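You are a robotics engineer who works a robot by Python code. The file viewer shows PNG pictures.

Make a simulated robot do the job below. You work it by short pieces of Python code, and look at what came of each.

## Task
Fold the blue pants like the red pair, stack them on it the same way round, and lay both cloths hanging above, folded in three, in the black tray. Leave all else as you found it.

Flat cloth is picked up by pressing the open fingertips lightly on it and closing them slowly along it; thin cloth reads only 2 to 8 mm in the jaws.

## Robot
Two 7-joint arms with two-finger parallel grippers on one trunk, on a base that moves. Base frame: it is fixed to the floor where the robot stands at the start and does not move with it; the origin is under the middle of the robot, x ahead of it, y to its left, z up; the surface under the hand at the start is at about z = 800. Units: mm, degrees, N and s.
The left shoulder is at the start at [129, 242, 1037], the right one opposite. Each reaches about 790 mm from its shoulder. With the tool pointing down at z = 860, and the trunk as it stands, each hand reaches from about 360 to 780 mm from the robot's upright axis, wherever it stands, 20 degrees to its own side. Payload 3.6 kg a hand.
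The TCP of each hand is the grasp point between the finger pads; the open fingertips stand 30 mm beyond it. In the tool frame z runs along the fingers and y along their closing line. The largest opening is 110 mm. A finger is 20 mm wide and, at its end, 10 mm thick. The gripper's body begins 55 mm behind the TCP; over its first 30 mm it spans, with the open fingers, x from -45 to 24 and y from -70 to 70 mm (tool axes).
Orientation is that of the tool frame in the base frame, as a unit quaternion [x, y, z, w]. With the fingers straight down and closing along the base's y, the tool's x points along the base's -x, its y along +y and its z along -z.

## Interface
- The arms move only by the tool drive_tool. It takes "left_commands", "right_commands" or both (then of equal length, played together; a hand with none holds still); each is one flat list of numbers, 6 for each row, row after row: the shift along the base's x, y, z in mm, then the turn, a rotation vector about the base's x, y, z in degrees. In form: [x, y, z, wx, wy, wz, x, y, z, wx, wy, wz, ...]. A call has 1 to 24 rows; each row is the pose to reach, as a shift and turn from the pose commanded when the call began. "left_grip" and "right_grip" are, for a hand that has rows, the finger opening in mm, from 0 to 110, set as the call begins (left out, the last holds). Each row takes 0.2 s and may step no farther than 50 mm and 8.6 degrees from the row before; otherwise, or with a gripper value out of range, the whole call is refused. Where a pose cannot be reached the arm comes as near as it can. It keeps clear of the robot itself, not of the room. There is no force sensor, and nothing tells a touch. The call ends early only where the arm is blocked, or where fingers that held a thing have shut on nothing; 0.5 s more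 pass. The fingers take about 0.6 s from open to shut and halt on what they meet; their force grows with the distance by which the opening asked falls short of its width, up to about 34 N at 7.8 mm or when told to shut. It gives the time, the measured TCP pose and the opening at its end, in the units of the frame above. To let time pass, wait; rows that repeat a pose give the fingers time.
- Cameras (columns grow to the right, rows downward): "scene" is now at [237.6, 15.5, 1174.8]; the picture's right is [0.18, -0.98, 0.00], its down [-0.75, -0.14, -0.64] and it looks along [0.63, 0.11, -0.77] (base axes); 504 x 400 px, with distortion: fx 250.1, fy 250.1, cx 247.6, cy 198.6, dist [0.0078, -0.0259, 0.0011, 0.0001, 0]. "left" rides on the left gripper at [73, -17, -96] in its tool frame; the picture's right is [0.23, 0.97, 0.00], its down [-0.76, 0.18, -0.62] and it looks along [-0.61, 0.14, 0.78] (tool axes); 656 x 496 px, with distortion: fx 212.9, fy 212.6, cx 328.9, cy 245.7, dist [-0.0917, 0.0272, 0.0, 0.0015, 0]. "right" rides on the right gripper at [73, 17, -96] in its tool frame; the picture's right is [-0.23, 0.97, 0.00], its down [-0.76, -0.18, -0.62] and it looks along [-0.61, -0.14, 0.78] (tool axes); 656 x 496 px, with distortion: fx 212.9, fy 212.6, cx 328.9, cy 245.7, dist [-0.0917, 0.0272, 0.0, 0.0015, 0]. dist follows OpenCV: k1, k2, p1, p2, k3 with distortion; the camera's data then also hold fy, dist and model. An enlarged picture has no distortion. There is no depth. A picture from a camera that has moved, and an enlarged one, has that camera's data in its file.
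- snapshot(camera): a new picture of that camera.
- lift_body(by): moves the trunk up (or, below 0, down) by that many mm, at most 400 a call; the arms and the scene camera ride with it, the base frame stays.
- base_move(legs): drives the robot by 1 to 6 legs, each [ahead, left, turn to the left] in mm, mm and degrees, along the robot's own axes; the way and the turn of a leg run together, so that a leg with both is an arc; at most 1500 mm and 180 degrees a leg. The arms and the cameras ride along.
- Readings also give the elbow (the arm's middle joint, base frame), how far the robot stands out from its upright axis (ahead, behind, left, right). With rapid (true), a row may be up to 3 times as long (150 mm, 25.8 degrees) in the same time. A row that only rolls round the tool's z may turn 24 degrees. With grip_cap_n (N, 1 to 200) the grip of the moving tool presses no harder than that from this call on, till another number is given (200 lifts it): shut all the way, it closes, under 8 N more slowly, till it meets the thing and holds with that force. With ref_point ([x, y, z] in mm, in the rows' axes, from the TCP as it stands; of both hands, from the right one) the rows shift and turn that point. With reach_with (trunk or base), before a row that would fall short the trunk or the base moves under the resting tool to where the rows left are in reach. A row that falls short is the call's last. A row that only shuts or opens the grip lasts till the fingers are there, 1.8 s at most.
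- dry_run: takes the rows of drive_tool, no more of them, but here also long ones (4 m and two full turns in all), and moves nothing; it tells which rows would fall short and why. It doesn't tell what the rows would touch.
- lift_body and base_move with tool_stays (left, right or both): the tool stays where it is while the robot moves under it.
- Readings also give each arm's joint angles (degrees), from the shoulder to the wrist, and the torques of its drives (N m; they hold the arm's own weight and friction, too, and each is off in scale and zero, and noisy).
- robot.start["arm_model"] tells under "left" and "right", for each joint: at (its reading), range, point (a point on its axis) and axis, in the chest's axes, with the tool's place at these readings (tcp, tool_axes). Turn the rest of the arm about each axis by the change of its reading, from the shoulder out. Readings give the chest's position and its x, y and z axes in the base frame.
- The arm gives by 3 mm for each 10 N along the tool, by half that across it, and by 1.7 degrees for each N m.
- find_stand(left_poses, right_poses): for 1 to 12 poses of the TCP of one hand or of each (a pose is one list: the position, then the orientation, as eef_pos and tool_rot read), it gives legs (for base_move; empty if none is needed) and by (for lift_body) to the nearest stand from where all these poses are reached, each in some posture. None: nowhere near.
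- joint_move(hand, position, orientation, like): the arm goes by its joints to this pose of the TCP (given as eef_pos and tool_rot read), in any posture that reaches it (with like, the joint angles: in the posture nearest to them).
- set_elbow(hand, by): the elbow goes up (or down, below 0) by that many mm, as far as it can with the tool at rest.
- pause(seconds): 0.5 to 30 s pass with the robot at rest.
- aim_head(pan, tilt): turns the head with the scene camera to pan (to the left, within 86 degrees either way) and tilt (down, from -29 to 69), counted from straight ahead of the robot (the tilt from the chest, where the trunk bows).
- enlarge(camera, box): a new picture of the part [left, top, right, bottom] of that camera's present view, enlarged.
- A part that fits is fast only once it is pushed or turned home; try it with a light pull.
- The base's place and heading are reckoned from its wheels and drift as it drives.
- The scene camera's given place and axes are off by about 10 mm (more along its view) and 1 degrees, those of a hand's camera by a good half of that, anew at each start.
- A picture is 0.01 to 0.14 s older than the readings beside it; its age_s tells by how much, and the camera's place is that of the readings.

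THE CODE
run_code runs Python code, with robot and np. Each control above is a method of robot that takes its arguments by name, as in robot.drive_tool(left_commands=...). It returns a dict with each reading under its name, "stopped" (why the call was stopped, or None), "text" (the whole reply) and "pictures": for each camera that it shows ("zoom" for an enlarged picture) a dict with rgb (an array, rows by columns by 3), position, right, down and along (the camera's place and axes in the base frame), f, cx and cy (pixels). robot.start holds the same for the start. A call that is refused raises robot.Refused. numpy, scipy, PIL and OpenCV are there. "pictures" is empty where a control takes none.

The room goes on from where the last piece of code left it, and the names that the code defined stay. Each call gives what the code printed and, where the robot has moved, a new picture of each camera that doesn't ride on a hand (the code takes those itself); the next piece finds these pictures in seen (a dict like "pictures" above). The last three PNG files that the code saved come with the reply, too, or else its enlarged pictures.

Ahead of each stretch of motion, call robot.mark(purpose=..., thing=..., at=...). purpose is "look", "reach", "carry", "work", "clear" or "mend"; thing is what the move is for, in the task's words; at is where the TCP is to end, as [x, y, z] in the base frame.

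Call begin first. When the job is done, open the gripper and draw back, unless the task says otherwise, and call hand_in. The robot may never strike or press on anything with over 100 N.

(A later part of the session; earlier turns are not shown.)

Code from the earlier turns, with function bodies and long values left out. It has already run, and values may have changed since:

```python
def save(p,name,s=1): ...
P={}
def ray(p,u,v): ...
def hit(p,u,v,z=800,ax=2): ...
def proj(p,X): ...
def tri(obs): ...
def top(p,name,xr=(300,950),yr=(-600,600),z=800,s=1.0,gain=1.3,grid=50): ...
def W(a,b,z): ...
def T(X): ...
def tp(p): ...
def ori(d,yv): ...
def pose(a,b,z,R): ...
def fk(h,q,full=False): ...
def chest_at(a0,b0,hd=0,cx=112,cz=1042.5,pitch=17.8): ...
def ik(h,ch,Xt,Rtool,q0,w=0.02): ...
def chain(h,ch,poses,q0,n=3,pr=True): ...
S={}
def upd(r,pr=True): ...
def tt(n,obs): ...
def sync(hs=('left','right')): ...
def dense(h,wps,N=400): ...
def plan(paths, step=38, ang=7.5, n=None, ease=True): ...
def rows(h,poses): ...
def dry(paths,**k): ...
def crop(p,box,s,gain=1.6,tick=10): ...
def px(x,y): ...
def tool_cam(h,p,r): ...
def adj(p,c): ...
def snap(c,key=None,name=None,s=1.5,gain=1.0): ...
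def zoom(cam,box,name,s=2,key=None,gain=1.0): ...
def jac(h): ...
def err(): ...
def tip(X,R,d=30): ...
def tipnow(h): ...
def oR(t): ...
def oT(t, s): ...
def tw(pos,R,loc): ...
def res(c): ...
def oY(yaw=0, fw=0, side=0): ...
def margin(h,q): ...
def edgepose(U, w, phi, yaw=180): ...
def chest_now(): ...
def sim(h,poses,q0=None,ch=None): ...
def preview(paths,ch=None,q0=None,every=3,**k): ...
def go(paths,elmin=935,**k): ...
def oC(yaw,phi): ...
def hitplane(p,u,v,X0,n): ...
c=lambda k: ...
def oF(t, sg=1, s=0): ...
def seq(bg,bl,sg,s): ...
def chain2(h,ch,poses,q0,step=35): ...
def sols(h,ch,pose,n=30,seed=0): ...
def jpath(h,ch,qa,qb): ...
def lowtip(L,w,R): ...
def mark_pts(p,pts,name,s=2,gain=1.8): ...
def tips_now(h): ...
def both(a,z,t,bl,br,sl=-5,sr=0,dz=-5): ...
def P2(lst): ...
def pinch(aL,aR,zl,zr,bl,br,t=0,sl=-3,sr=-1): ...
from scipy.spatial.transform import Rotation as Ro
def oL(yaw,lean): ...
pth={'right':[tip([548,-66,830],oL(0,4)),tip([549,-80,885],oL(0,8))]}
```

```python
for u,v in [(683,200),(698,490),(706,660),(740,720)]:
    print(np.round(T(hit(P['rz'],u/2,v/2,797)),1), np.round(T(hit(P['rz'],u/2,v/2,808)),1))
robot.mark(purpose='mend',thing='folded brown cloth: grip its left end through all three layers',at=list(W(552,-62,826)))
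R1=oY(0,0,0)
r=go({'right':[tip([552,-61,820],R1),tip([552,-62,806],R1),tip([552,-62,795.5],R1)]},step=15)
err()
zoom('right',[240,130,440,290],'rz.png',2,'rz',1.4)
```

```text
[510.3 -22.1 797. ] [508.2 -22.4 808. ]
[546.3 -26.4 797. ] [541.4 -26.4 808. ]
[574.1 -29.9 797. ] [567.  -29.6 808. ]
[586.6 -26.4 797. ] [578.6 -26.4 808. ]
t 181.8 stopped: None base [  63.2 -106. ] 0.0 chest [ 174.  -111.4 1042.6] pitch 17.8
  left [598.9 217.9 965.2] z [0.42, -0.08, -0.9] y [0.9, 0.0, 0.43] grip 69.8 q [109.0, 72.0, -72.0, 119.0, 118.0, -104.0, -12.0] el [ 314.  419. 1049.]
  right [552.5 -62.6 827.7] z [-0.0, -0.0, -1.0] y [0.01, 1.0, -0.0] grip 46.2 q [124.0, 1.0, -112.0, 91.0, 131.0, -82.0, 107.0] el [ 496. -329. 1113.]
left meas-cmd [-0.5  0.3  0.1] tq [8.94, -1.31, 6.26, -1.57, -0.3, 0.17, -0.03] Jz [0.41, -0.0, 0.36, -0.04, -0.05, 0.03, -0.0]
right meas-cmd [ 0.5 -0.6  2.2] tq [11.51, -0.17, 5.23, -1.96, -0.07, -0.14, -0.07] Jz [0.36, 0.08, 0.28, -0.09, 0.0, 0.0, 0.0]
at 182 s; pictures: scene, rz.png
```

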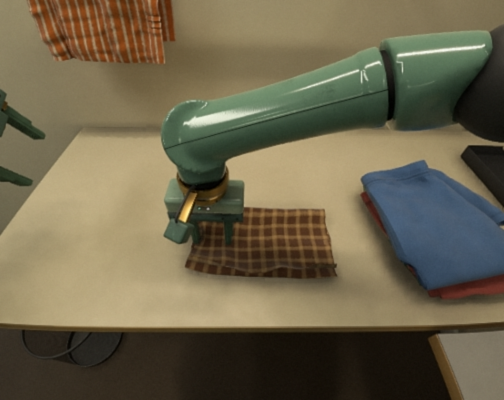

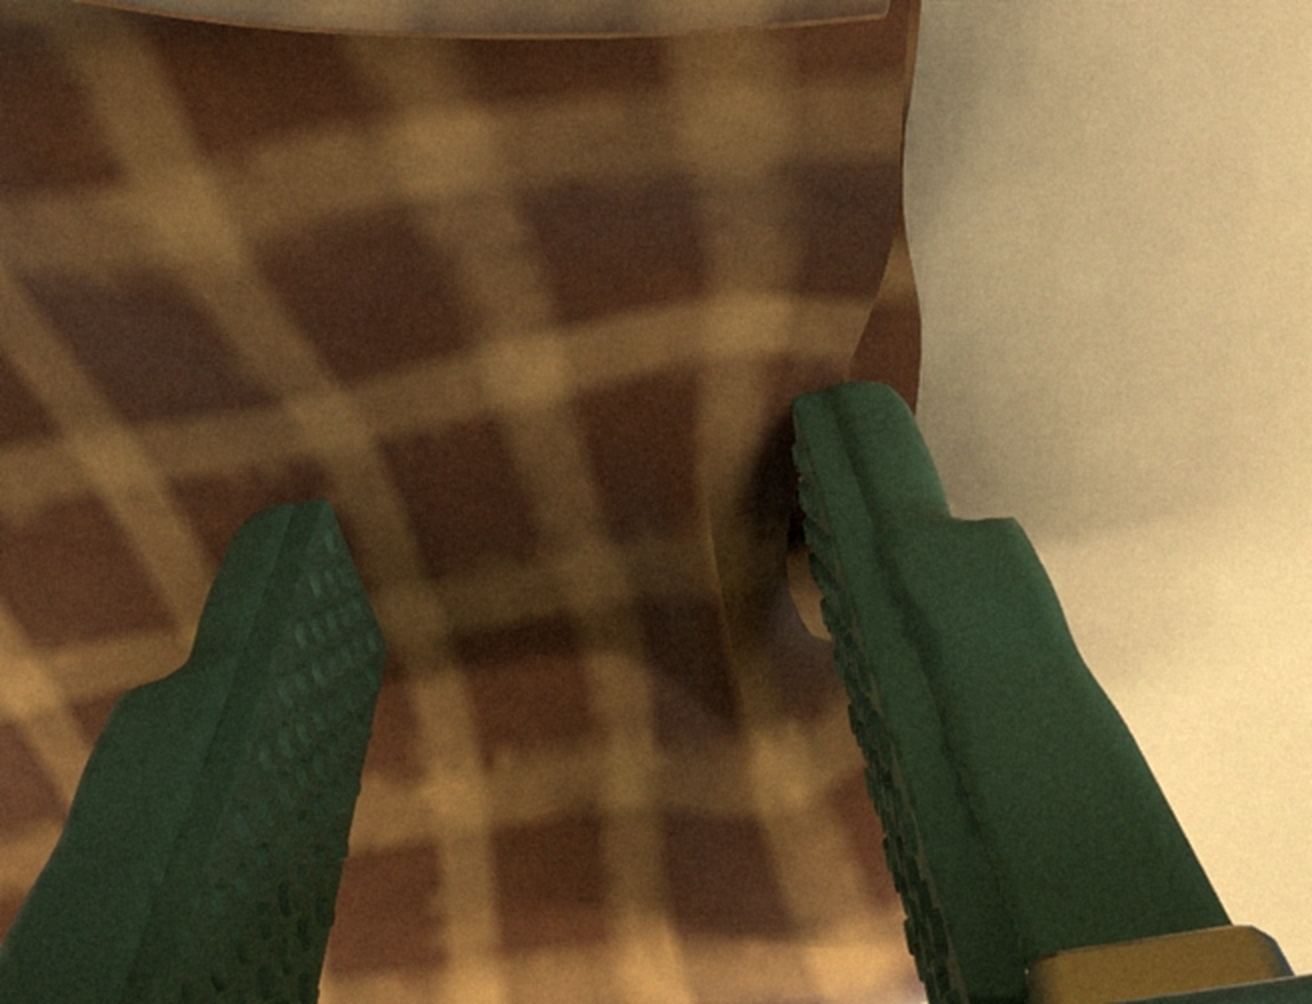

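```python
r=go({'right':[tip([552,-62,795.5],R1)]},grip={'right':0},extra={'grip_cap_n':30},hold=4)
err()
zoom('right',[240,130,440,290],'rz0.png',2,'rz0',1.4)
```

```text
t 184.2 stopped: None base [  63.2 -106. ] 0.0 chest [ 174.5 -111.4 1042.4] pitch 17.8
  left [599.2 218.  964.8] z [0.42, -0.08, -0.9] y [0.9, 0.0, 0.43] grip 69.8 q [109.0, 72.0, -72.0, 119.0, 118.0, -104.0, -12.0] el [ 314.  419. 1048.]
  right [552.2 -62.5 827.8] z [0.0, -0.0, -1.0] y [0.0, 1.0, -0.0] grip 2.8 q [124.0, 1.0, -112.0, 91.0, 130.0, -82.0, 108.0] el [ 495. -330. 1114.]
left meas-cmd [-0.2  0.3 -0.3] tq [9.46, -0.85, 6.56, -1.48, -0.2, 0.07, -0.01] Jz [0.41, -0.0, 0.36, -0.04, -0.05, 0.03, -0.0]
right meas-cmd [ 0.2 -0.5  2.3] tq [11.92, -0.23, 5.89, -1.24, 0.24, 0.12, -0.04] Jz [0.36, 0.08, 0.28, -0.09, -0.0, 0.0, 0.0]
at 184 s; pictures: scene, rz0.png
```

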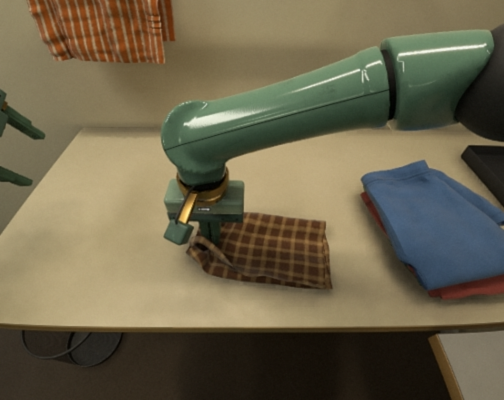

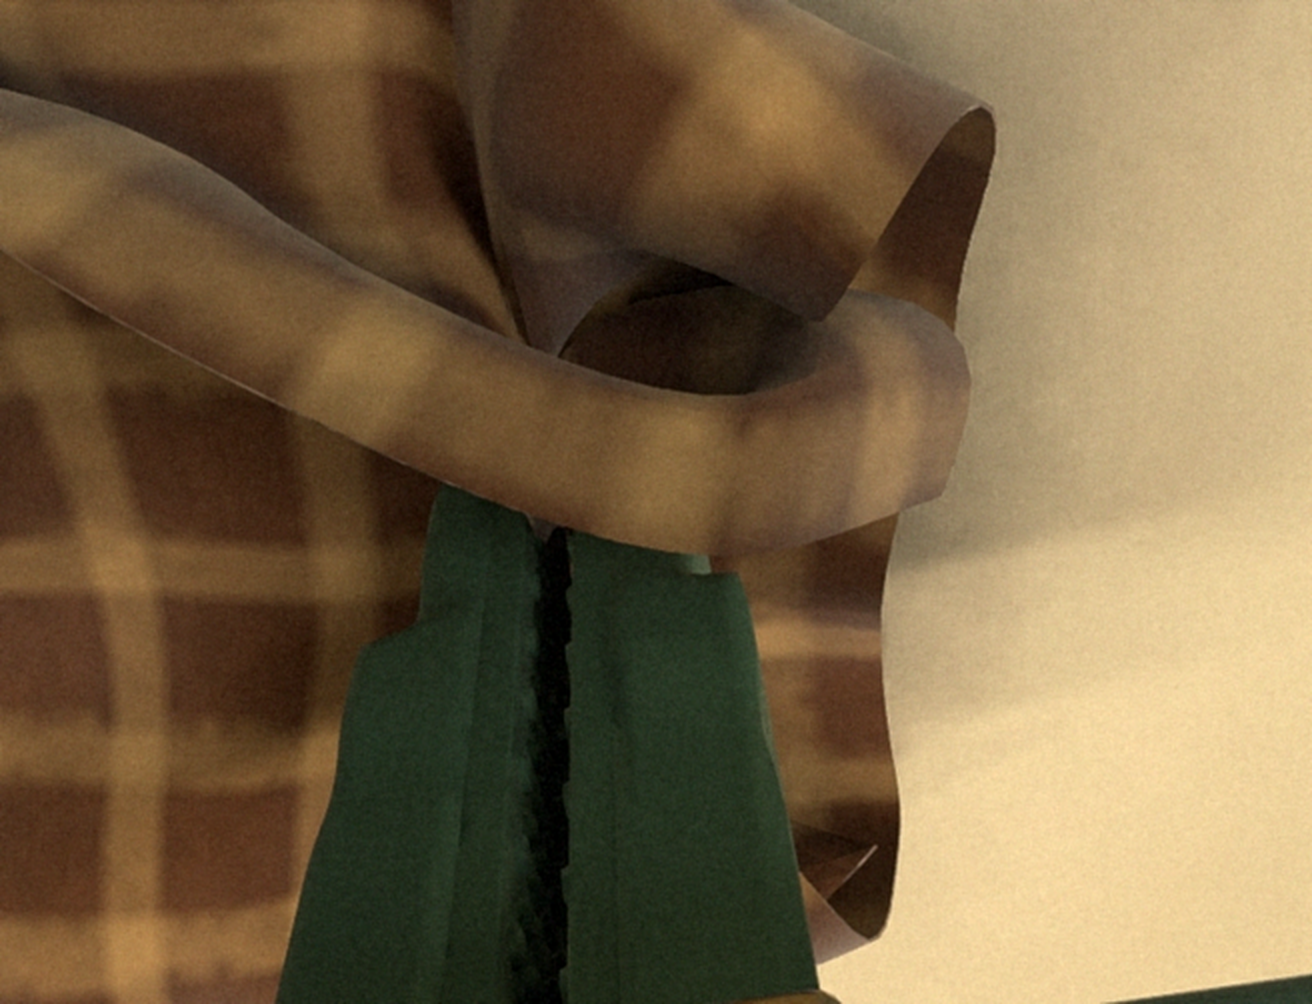

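```python
r=go({'right':[tip([552,-62,797],R1),tip([552,-62,798],R1)]},grip={'right':46},n=2,hold=1)
r=go({'right':[tip([552,-66,825],R1)]})
zoom('right',[220,100,440,290],'rz.png',2,'rz',1.4)
zoom('scene',[170,190,360,310],'sz.png',2,'sz',1.3)
```

```text
t 184.9 stopped: None base [  63.2 -105.9] 0.0 chest [ 174.8 -111.5 1042.4] pitch 17.8
  left [599.3 217.9 964.8] z [0.42, -0.08, -0.9] y [0.9, 0.0, 0.43] grip 69.8 q [109.0, 72.0, -72.0, 119.0, 118.0, -104.0, -12.0] el [ 314.  419. 1048.]
  right [552.  -62.7 827.9] z [0.0, -0.0, -1.0] y [0.0, 1.0, -0.0] grip 46.0 q [124.0, 1.0, -112.0, 91.0, 130.0, -82.0, 108.0] el [ 495. -330. 1114.]
t 185.6 stopped: None base [  63.2 -106. ] 0.0 chest [ 174.9 -111.6 1042.4] pitch 17.8
  left [599.5 218.  964.7] z [0.42, -0.08, -0.9] y [0.9, 0.0, 0.43] grip 69.8 q [109.0, 72.0, -72.0, 119.0, 118.0, -104.0, -12.0] el [ 314.  419. 1048.]
  right [551.6 -66.5 854.9] z [0.0, 0.0, -1.0] y [0.0, 1.0, 0.0] grip 46.0 q [127.0, 2.0, -110.0, 92.0, 134.0, -84.0, 108.0] el [ 491. -337. 1131.]
at 186 s; pictures: scene, rz.png, sz.png
```

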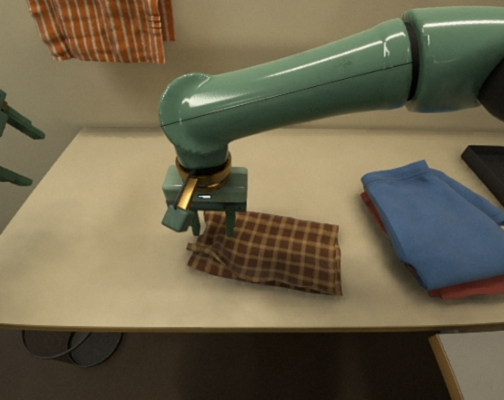

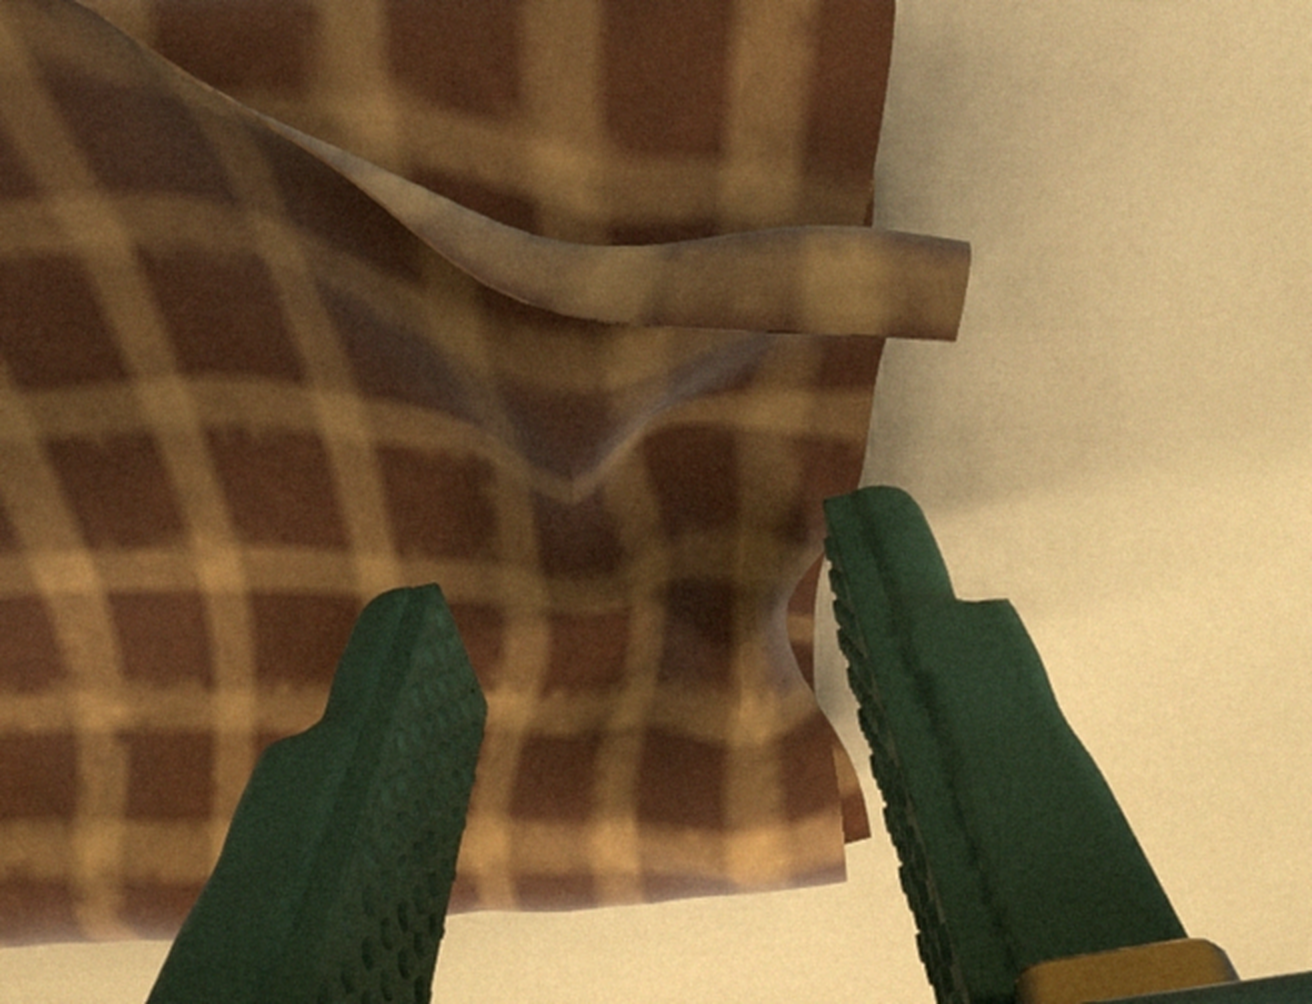

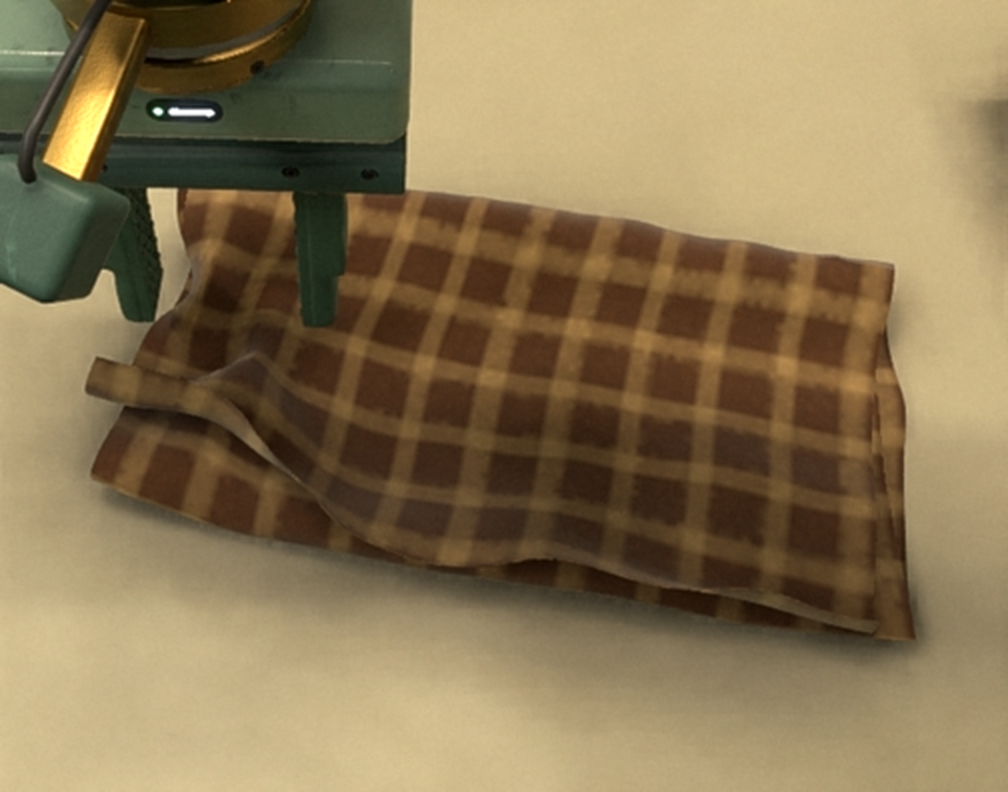

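```python
p=zoom('scene',[170,190,360,310],'sz.png',2,'sz',1.3)
top(tp(P['sz']),'top.png',xr=(400,660),yr=(-320,10),z=803,s=3,grid=25)
tt('hump2',[(P['sz'],253/2,353/2),(P['rz'],573/2,492/2)])
tt('corner',[(P['sz'],96/2,358/2),(P['rz'],957/2,340/2)])
tt('corner fold',[(P['sz'],86/2,392/2),(P['rz'],970/2,243/2)])
```

```text
hump2 [536.6 -71.3 819.1] [0.9 0.9]
corner [524.3 -26.9 833.9] [1.9 1.9]
corner fold [519.1 -22.7 822.4] [1.9 1.9]
at 186 s; pictures: sz.png, top.png
```

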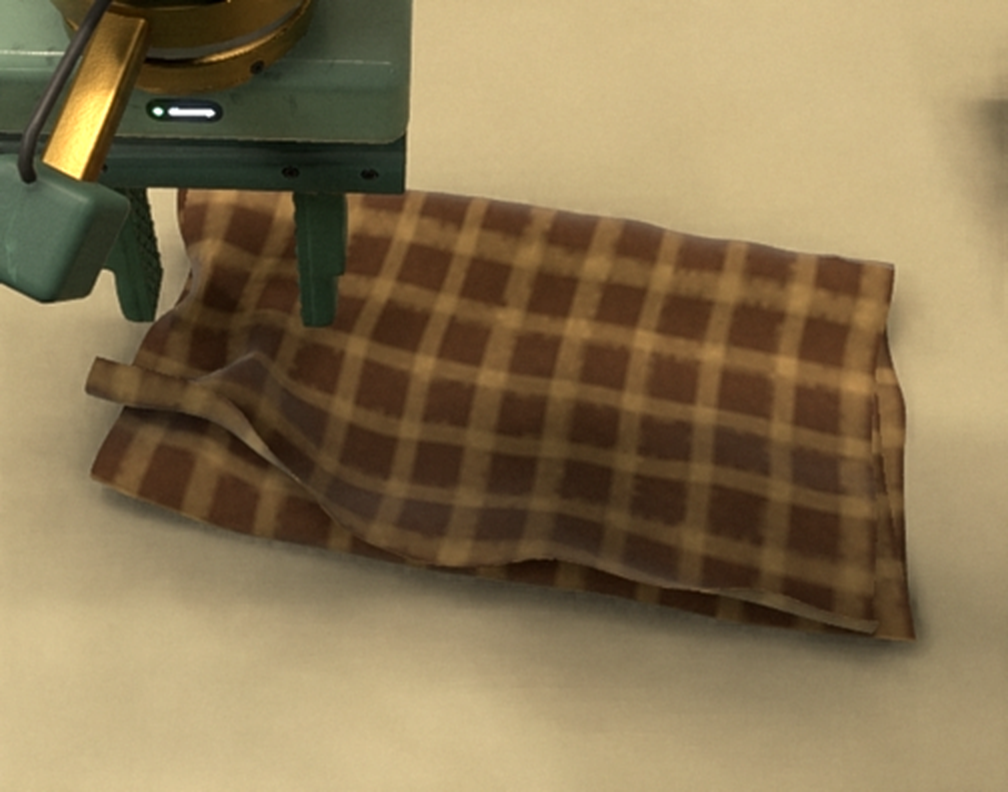

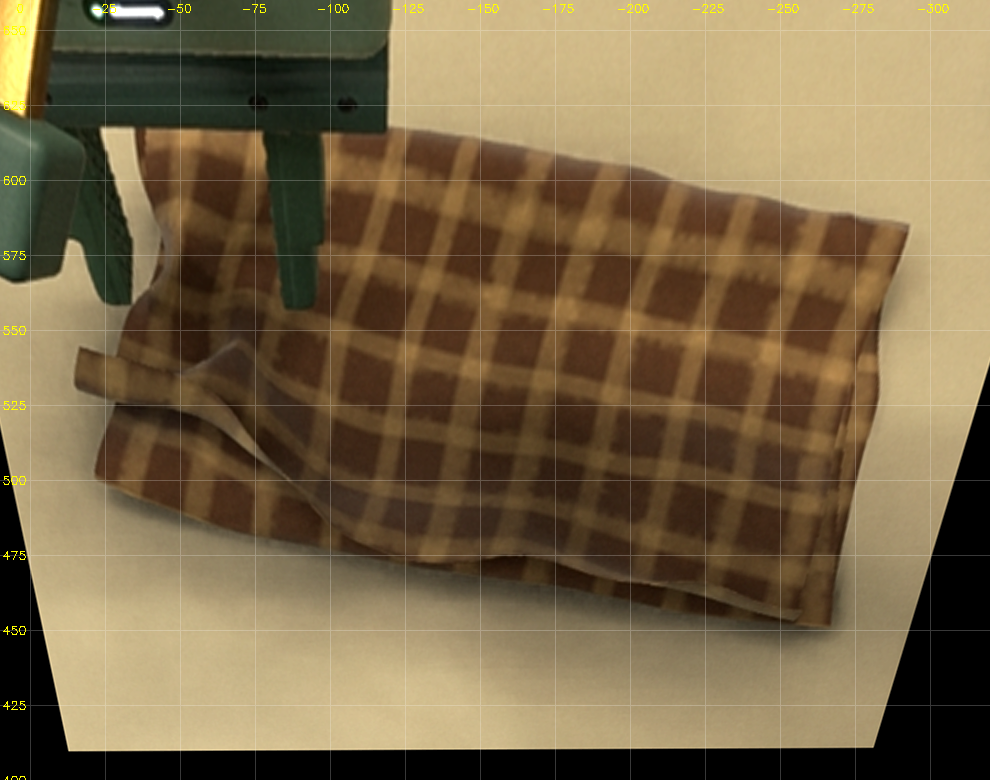

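```python
robot.mark(purpose='work',thing='folded brown cloth: turn and slide its end over the table edge for a flat grip',at=list(W(479,-150,825)))
tw=[tip([526-47*f,-130-20*f,794.5],oY(-10+100*f,0,0)) for f in np.linspace(0,1,6)]
pre=[tip([540,-100,835],oY(-5,0,0)),tip([526,-130,828],oY(-10,0,0)),tip([526,-130,808],oY(-10,0,0))]
print(dry({'right':pre+tw}))
r=go({'right':pre+tw[:1]},grip={'right':110},step=20)
err()
zoom('scene',[170,190,360,310],'sz.png',2,'sz',1.3)
snap('right','r1','r1.png',1.5,1.3)
```

```text
18 rows: every row is in reach
None
t 187.5 stopped: None base [  63.2 -106. ] 0.0 chest [ 174.3 -111.4 1042.6] pitch 17.8
  left [599.1 218.2 964.7] z [0.42, -0.08, -0.9] y [0.9, 0.0, 0.43] grip 69.8 q [109.0, 72.0, -72.0, 119.0, 118.0, -104.0, -12.0] el [ 314.  419. 1048.]
  right [ 525.8 -130.2  828. ] z [-0.0, -0.01, -1.0] y [0.17, 0.98, -0.01] grip 110.0 q [129.0, 12.0, -116.0, 108.0, 126.0, -76.0, 119.0] el [ 488. -392. 1136.]
left meas-cmd [-0.2  0.6 -0.4] tq [9.21, -1.11, 6.62, -1.62, -0.17, 0.06, -0.02] Jz [0.41, -0.0, 0.36, -0.04, -0.05, 0.03, -0.0]
right meas-cmd [-0.2 -0.2  3.5] tq [10.84, -0.1, 4.28, -2.02, -0.19, -0.01, -0.09] Jz [0.33, 0.08, 0.27, -0.08, 0.0, -0.0, 0.0]
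at 188 s; pictures: scene, sz.png, r1.png
```

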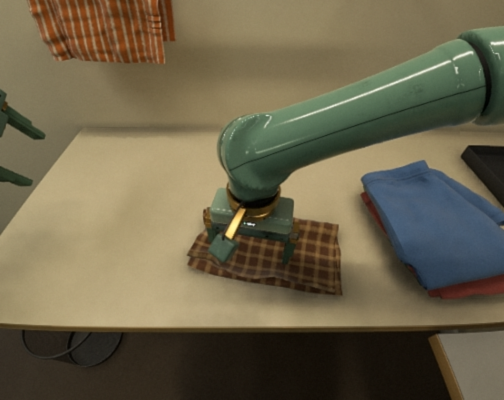

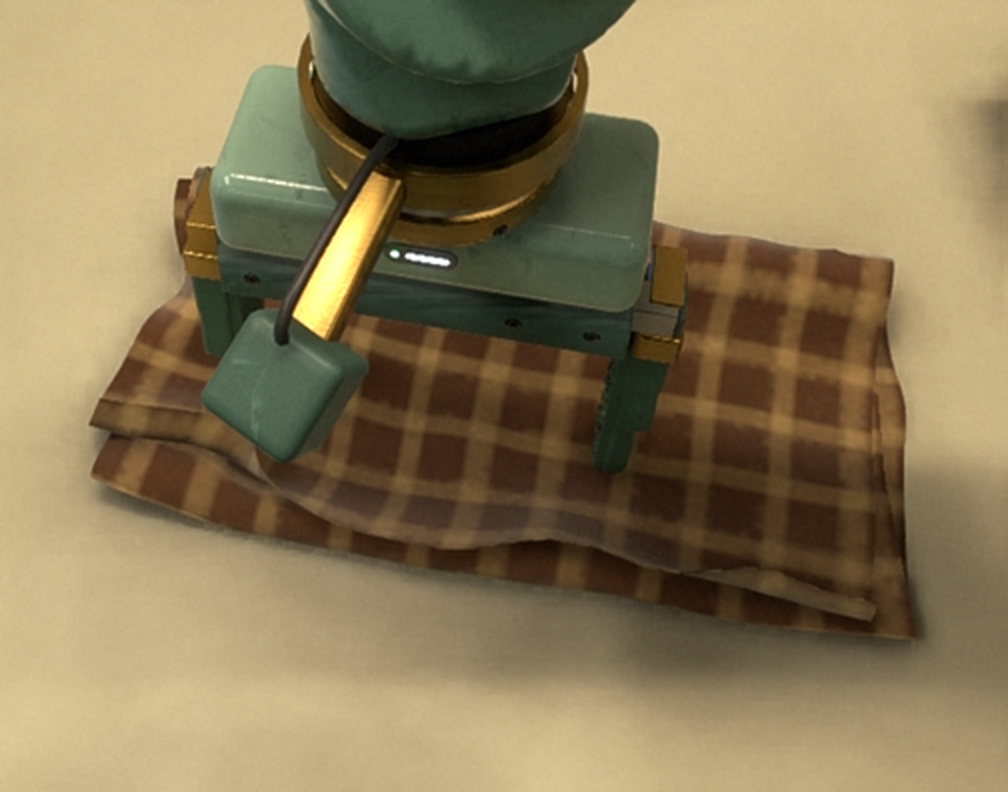

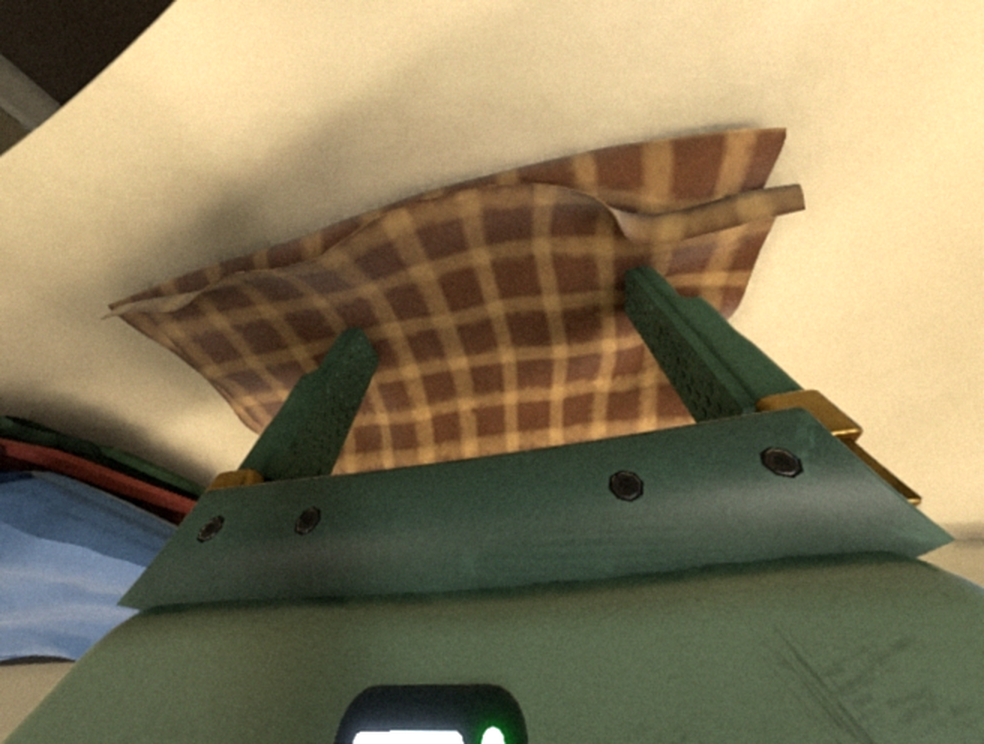

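```python
r=go({'right':tw[1:2]},ang=6)
err()
zoom('scene',[170,190,360,330],'sz.png',2,'sz',1.3)
snap('right','r1','r1.png',1.5,1.3)
```

```text
t 189.1 stopped: None base [  63.2 -106. ] 0.0 chest [ 174.2 -111.4 1042.4] pitch 17.8
  left [598.9 218.1 964.9] z [0.42, -0.08, -0.9] y [0.9, 0.0, 0.43] grip 69.8 q [109.0, 72.0, -72.0, 119.0, 118.0, -104.0, -12.0] el [ 314.  419. 1048.]
  right [ 515.9 -134.2  828. ] z [-0.0, -0.01, -1.0] y [-0.17, 0.99, -0.01] grip 109.8 q [126.0, 14.0, -113.0, 110.0, 124.0, -80.0, 104.0] el [ 490. -401. 1125.]
left meas-cmd [-0.5  0.5 -0.2] tq [9.48, -0.83, 6.59, -1.51, -0.2, 0.06, 0.0] Jz [0.41, -0.0, 0.36, -0.04, -0.05, 0.03, -0.0]
right meas-cmd [-0.7 -0.2  3.5] tq [9.91, 0.14, 4.76, -0.9, -0.3, -0.15, -0.24] Jz [0.32, 0.07, 0.28, -0.07, 0.0, -0.0, 0.0]
at 189 s; pictures: scene, sz.png, r1.png
```

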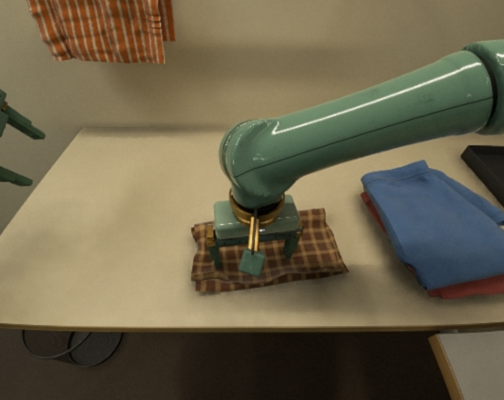

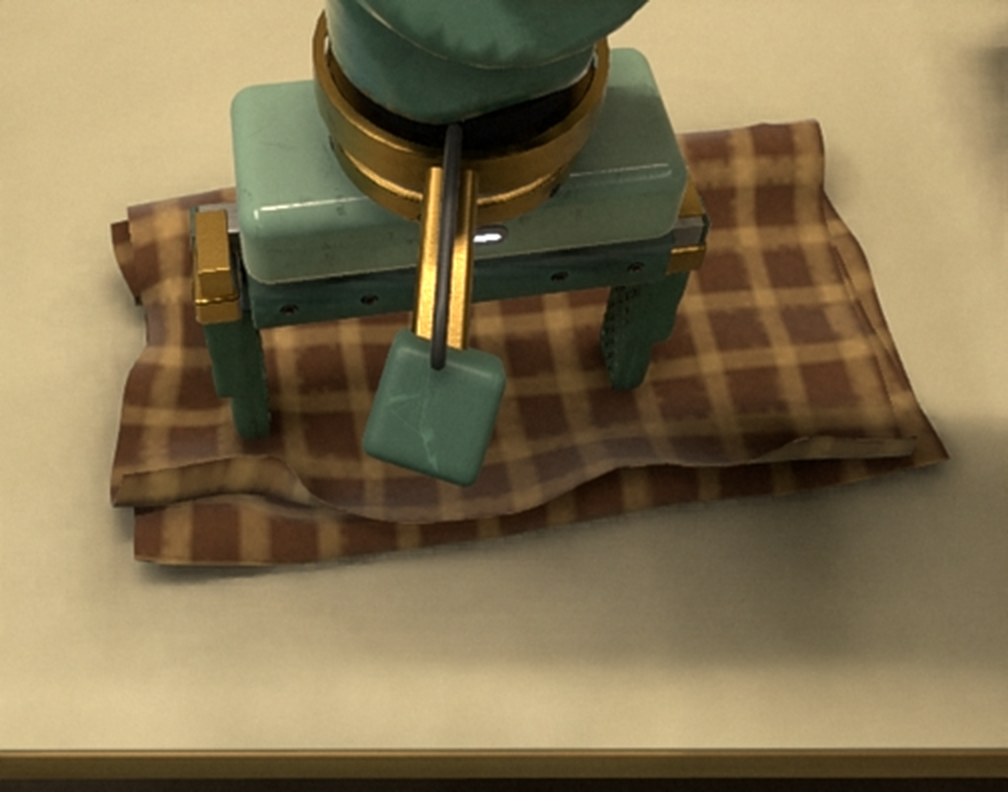

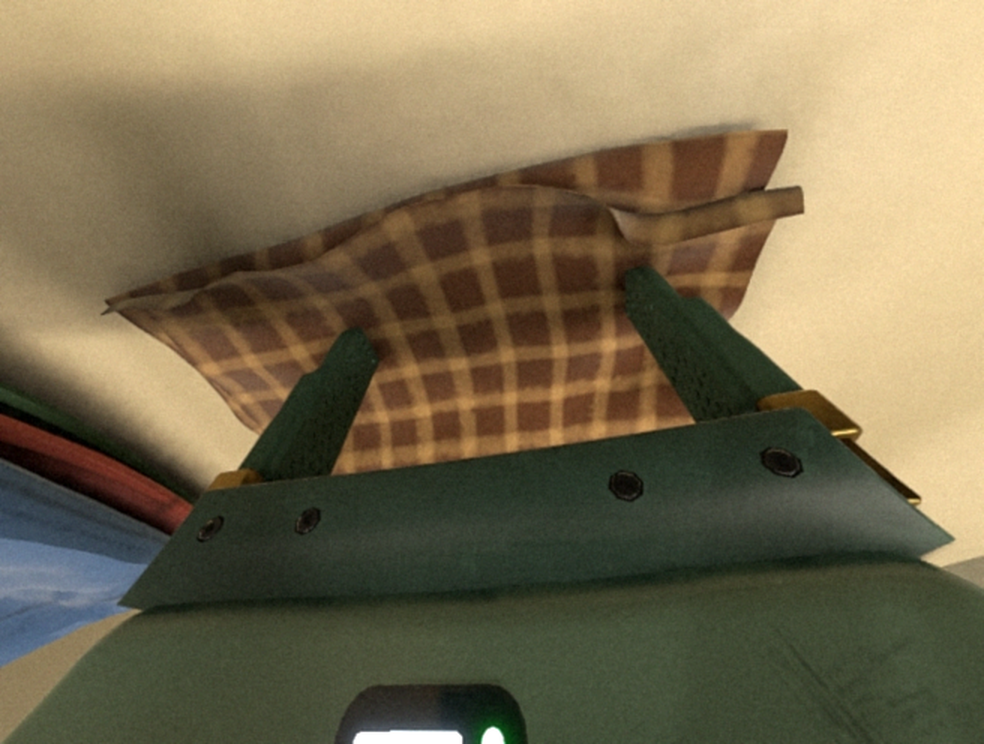

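```python
r=go({'right':tw[2:]},ang=7.5)
err()
p=zoom('scene',[170,190,360,380],'sz.png',2,'sz',1.3)
top(tp(P['sz']),'top.png',xr=(340,660),yr=(-300,-10),z=803,s=3,grid=25)
snap('right','r1','r1.png',1.5,1.3)
```

```text
t 191.9 stopped: None base [  63.2 -105.9] 0.0 chest [ 175.  -111.4 1041.3] pitch 17.9
  left [599.1 218.  964.9] z [0.42, -0.08, -0.9] y [0.9, 0.0, 0.43] grip 69.8 q [109.0, 72.0, -72.0, 119.0, 118.0, -104.0, -12.0] el [ 315.  419. 1048.]
  right [ 479.6 -149.9  828.4] z [-0.0, -0.0, -1.0] y [-1.0, 0.01, 0.0] grip 110.0 q [116.0, 20.0, -101.0, 120.0, 121.0, -95.0, 38.0] el [ 494. -434. 1073.]
left meas-cmd [-0.3  0.4 -0.2] tq [9.42, -1.07, 6.53, -1.44, -0.23, 0.06, 0.02] Jz [0.41, -0.0, 0.36, -0.04, -0.05, 0.03, -0.0]
right meas-cmd [0.6 0.1 3.9] tq [9.08, -1.52, 3.39, 0.1, 0.39, -0.15, -0.27] Jz [0.29, 0.03, 0.29, -0.02, 0.0, -0.0, 0.0]
at 192 s; pictures: scene, sz.png, top.png, r1.png
```

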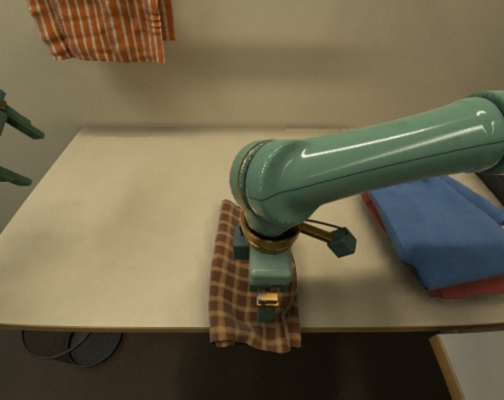

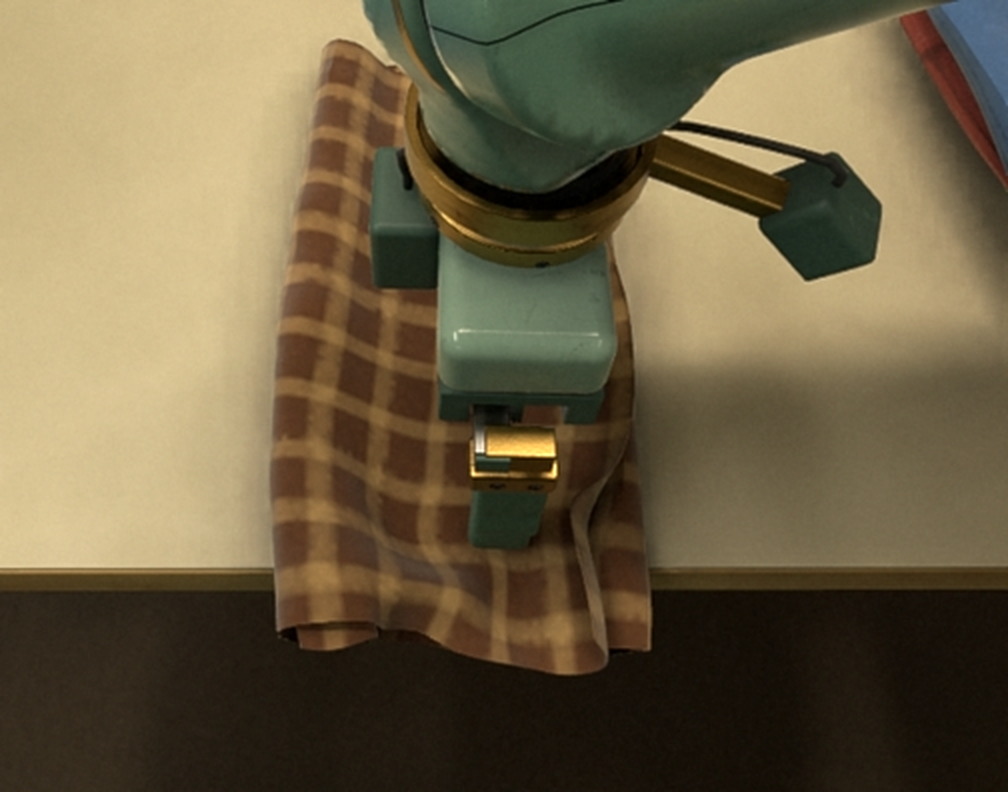

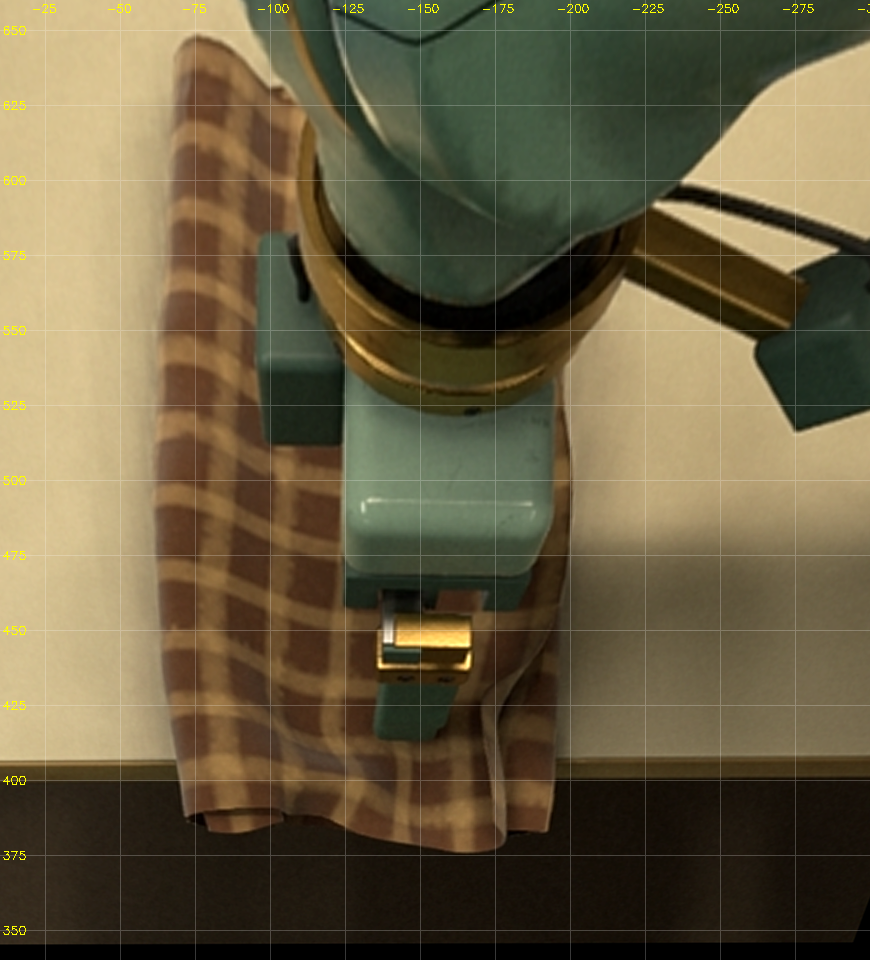

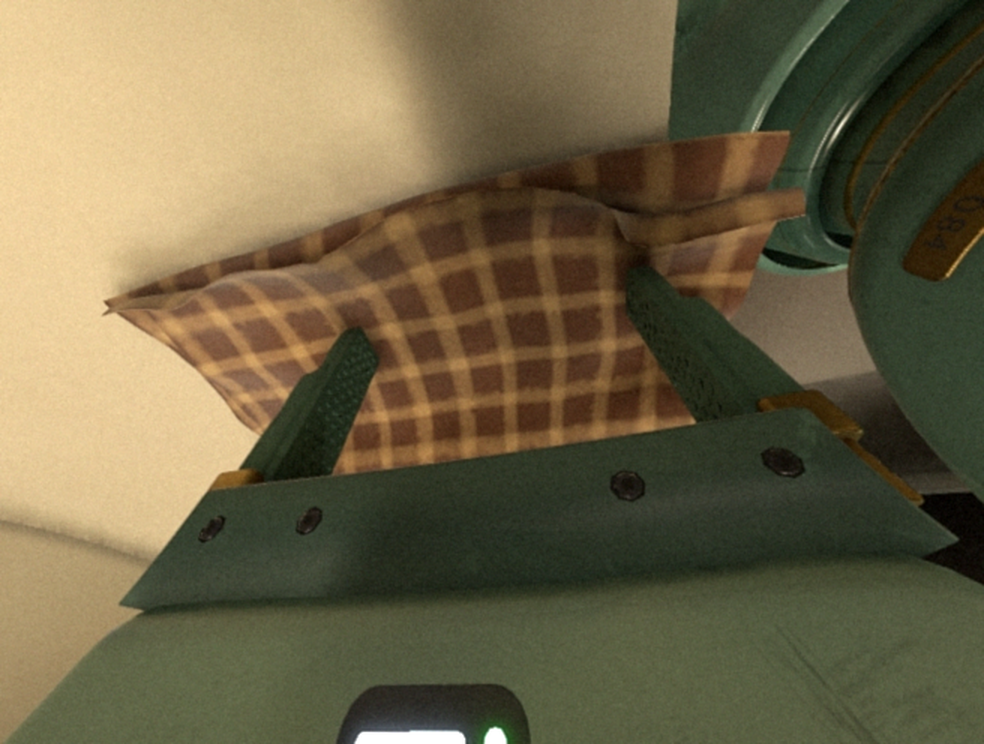

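```python
q0=np.array(S['right_joint angles'])
for a0 in (-60,-110,-160):
    ch=chest_at(a0,-106)
    da=a0-63
    poses=[tip([472+da,-150,850],oF(0,-1,0)),tip([345,-140,835],oF(35,-1,0)),tip([355,-132,808],oF(65,-1,0)),tip([402,-132,800],oF(65,-1,0)),tip([440,-132,900],oF(65,-1,0)),tip([560,-132,1020],oF(62,-1,0))]
    print('a0',a0)
    o=chain2('right',ch,poses,q0)
    print(o if o is None or len(str(o))<50 else '')
```

```text
a0 -60

a0 -110

a0 -160
at 192 s; pictures: none, as the robot has not moved
```

```python
print(type(o),len(o),o[0])
def show(o,every=2):
    for i,x in enumerate(o):
        if i%every==0 or i==len(o)-1:
            print('  ',i,[np.round(np.array(y),0).tolist() if not isinstance(y,Ro) else '' for y in x])
for a0 in (-60,-110,-160):
    ch=chest_at(a0,-106)
    da=a0-63
    poses=[tip([472+da,-150,850],oF(0,-1,0)),tip([345,-140,835],oF(35,-1,0)),tip([355,-132,808],oF(65,-1,0)),tip([402,-132,800],oF(65,-1,0)),tip([440,-132,900],oF(65,-1,0)),tip([560,-132,1020],oF(62,-1,0))]
    print('a0',a0)
    show(chain2('right',ch,poses,q0),1)
```

```text
<class 'tuple'> 3 [ 133.3   14.  -106.9   92.1   74.6  -82.4   24.6]
a0 -60
   0 [124.0, 19.0, -90.0, 114.0, 82.0, -115.0, 42.0]
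Traceback (most recent call last):
  File "code124", line 11, in <module>
    show(chain2('right',ch,poses,q0),1)
    ~~~~^^^^^^^^^^^^^^^^^^^^^^^^^^^^^^^
  File "code124", line 5, in show
    print('  ',i,[np.round(np.array(y),0).tolist() if not isinstance(y,Ro) else '' for y in x])
                                                                                            ^
TypeError: 'numpy.float64' object is not iterable
at 192 s; pictures: none, as the robot has not moved
```

```python
print(o)
def plan(h,ch,poses,q0):
    q=np.array(q0,float)
    for i in range(1,len(poses)):
        o=chain2(h,ch,poses[i-1:i+1],q)
        q=o[0]
        qq,e,el=ik(h,ch,poses[i][0],poses[i][1],q)
        print('  ',np.round(poses[i][0]),np.round(q),'err',round(float(o[1]),1),'el',np.round(el))
    return q
for a0 in (-60,-110,-160):
    ch=chest_at(a0,-106)
    da=a0-63
    poses=[tip([472+da,-150,850],oF(0,-1,0)),tip([345,-140,835],oF(35,-1,0)),tip([355,-132,808],oF(65,-1,0)),tip([402,-132,800],oF(65,-1,0)),tip([440,-132,900],oF(65,-1,0)),tip([560,-132,1020],oF(62,-1,0))]
    print('a0',a0)
    plan('right',ch,poses,q0)
```

```text
(array([ 133.3,   14. , -106.9,   92.1,   74.6,  -82.4,   24.6]), np.float64(0.0063199663239374496), ['   [ 328. -140.  860.] err 0 q [ 121.   17. -107.  126.   92. -102.   55.] el [ 270. -412. 1101.]', '   [ 328. -132.  821.] err 0 q [ 115.    3. -125.  128.   74. -132.   95.] el [ 283. -338. 1060.]', '   [ 375. -132.  813.] err 0 q [ 116.    5. -127.  121.   63. -117.   82.] el [ 282. -352. 1064.]', '   [ 413. -132.  913.] err 0 q [ 128.   12. -117.  121.   68. -106.   65.] el [ 267. -385. 1132.]', '   [ 534. -132. 1034.] err 0 q [ 133.   14. -107.   92.   75.  -82.   25.] el [ 253. -396. 1162.]'])
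a0 -60
   [ 328. -140.  860.] [ 131.    6. -110.  141.   99. -105.   81.] err 0.0 el [ 362. -352. 1150.]
   [ 328. -132.  821.] [ 124.  -20. -129.  138.  107. -148.  136.] err 3.8 el [ 350. -220. 1097.]
   [ 375. -132.  813.] [ 117.   -7. -129.  134.   91. -146.  118.] err 0.0 el [ 376. -286. 1066.]
   [ 413. -132.  913.] [ 124.    7. -111.  136.   91. -139.   93.] err 0.0 el [ 373. -358. 1116.]
   [ 534. -132. 1034.] [ 124.   19.  -90.  114.   82. -115.   42.] err 0.0 el [ 362. -422. 1123.]
a0 -110
   [ 328. -140.  860.] [ 126.   13. -109.  134.   95. -104.   68.] err 0.0 el [ 318. -389. 1123.]
   [ 328. -132.  821.] [ 126.  -13. -132.  134.   88. -131.  116.] err 0.0 el [ 309. -254. 1114.]
   [ 375. -132.  813.] [ 124.   -7. -134.  128.   75. -122.  102.] err 0.0 el [ 320. -290. 1106.]
   [ 413. -132.  913.] [ 137.    5. -122.  129.   76. -110.   80.] err 0.0 el [ 302. -350. 1174.]
   [ 534. -132. 1034.] [ 140.   15. -111.  104.   79.  -86.   35.] err 0.0 el [ 286. -402. 1193.]
a0 -160
   [ 328. -140.  860.] [ 121.   17. -107.  126.   92. -102.   55.] err 0.0 el [ 270. -412. 1101.]
   [ 328. -132.  821.] [ 115.    3. -125.  128.   74. -132.   95.] err 0.0 el [ 283. -338. 1060.]
   [ 375. -132.  813.] [ 116.    5. -127.  121.   63. -117.   82.] err 0.0 el [ 282. -352. 1064.]
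   [ 413. -132.  913.] [ 128.   12. -117.  121.   68. -106.   65.] err 0.0 el [ 267. -385. 1132.]
   [ 534. -132. 1034.] [ 133.   14. -107.   92.   75.  -82.   25.] err 0.0 el [ 253. -396. 1162.]
at 192 s; pictures: none, as the robot has not moved
```

```python
r=go({'right':[tip([472,-150,795],oF(0,-1,0))]})
r=go({'right':[tip([472,-150,820],oF(0,-1,0)),tip([472,-148,850],oF(3,-1,0))]},step=30)
robot.mark(purpose='reach',thing='folded brown cloth, the end over the table edge',at=list(W(375,-132,812)))
r=robot.base_move(legs=[[-220,0,0]]); upd(r); sync()
print(r['stopped'],tipnow('right'))
pth={'right':[tip([310,-140,838],oF(33,-1,0)),tip([345,-132,812],oF(65,-1,0))]}
print(dry(pth))
r=go(pth,grip={'right':44})
p=zoom('scene',[170,110,360,290],'sz.png',2,'sz',1.3)
top(tp(P['sz']),'top.png',xr=(340,660),yr=(-300,-10),z=803,s=3,grid=25)
snap('right','r1','r1.png',1.5,1.3)
```

```text
Traceback (most recent call last):
  File "code126", line 1, in <module>
    r=go({'right':[tip([472,-150,795],oF(0,-1,0))]})
  File "code56", line 16, in go
    pl=plan(paths,**{a:b for a,b in k.items() if a in('step','ang','n','ease')})
TypeError: plan() missing 3 required positional arguments: 'ch', 'poses', and 'q0'
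at 192 s; pictures: none, as the robot has not moved
```

```python
planq=plan
import linecache
src=''.join(linecache.getlines('code14'))
exec(src[src.index('def plan('):src.index('def rows(')],globals())
r=go({'right':[tip([472,-150,795],oF(0,-1,0))]})
r=go({'right':[tip([472,-150,820],oF(0,-1,0)),tip([472,-148,850],oF(3,-1,0))]},step=30)
robot.mark(purpose='reach',thing='folded brown cloth, the end over the table edge',at=list(W(375,-132,812)))
r=robot.base_move(legs=[[-220,0,0]]); upd(r); sync()
print(r['stopped'],tipnow('right'))
pth={'right':[tip([310,-140,838],oF(33,-1,0)),tip([345,-132,812],oF(65,-1,0))]}
print(dry(pth))
r=go(pth,grip={'right':44})
p=zoom('scene',[170,110,360,290],'sz.png',2,'sz',1.3)
top(tp(P['sz']),'top.png',xr=(340,660),yr=(-300,-10),z=803,s=3,grid=25)
snap('right','r1','r1.png',1.5,1.3)
```

```text
t 192.7 stopped: None base [  63.2 -106. ] 0.0 chest [ 175.2 -111.4 1041.3] pitch 17.9
  left [599.3 217.9 964.9] z [0.42, -0.09, -0.9] y [0.91, 0.0, 0.42] grip 69.8 q [109.0, 72.0, -72.0, 119.0, 118.0, -104.0, -12.0] el [ 315.  419. 1048.]
  right [ 473.2 -150.4  828.5] z [0.0, 0.0, -1.0] y [-1.0, 0.01, -0.0] grip 110.0 q [116.0, 20.0, -101.0, 121.0, 121.0, -94.0, 39.0] el [ 494. -434. 1073.]
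t 193.6 stopped: None base [  63.2 -106. ] 0.0 chest [ 175.5 -111.5 1041.2] pitch 17.9
  left [599.5 217.9 964.8] z [0.42, -0.08, -0.9] y [0.9, 0.0, 0.43] grip 69.8 q [109.0, 72.0, -72.0, 119.0, 118.0, -104.0, -12.0] el [ 315.  419. 1048.]
  right [ 470.4 -149.   880. ] z [0.05, 0.0, -1.0] y [-1.0, 0.01, -0.05] grip 110.0 q [124.0, 20.0, -98.0, 123.0, 128.0, -96.0, 41.0] el [ 486. -434. 1116.]
t 195.6 stopped: None base [-159.7 -107. ] 0.2 chest [ -46.1 -110.1 1041.3] pitch 17.9
  left [377.6 220.  965.1] z [0.42, -0.08, -0.9] y [0.9, 0.0, 0.43] grip 69.8 q [109.0, 72.0, -72.0, 119.0, 118.0, -104.0, -12.0] el [  93.  420. 1048.]
  right [ 249.2 -147.2  879.9] z [0.05, 0.0, -1.0] y [-1.0, 0.0, -0.05] grip 110.0 q [124.0, 20.0, -98.0, 123.0, 128.0, -96.0, 40.0] el [ 265. -432. 1116.]
None [ 250.6 -147.1  849.9]
10 rows: every row is in reach
None
t 198.0 stopped: None base [-159.8 -107. ] 0.2 chest [ -45.4 -109.9 1040.6] pitch 17.9
  left [377.9 220.1 964.7] z [0.42, -0.08, -0.9] y [0.9, 0.0, 0.43] grip 69.8 q [109.0, 72.0, -71.0, 119.0, 118.0, -104.0, -12.0] el [  93.  420. 1047.]
  right [ 318.6 -131.8  824.6] z [0.91, 0.0, -0.42] y [-0.42, -0.0, -0.91] grip 44.0 q [124.0, -6.0, -130.0, 130.0, 79.0, -127.0, 103.0] el [ 275. -299. 1104.]
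at 198 s; pictures: scene, sz.png, top.png, r1.png
```

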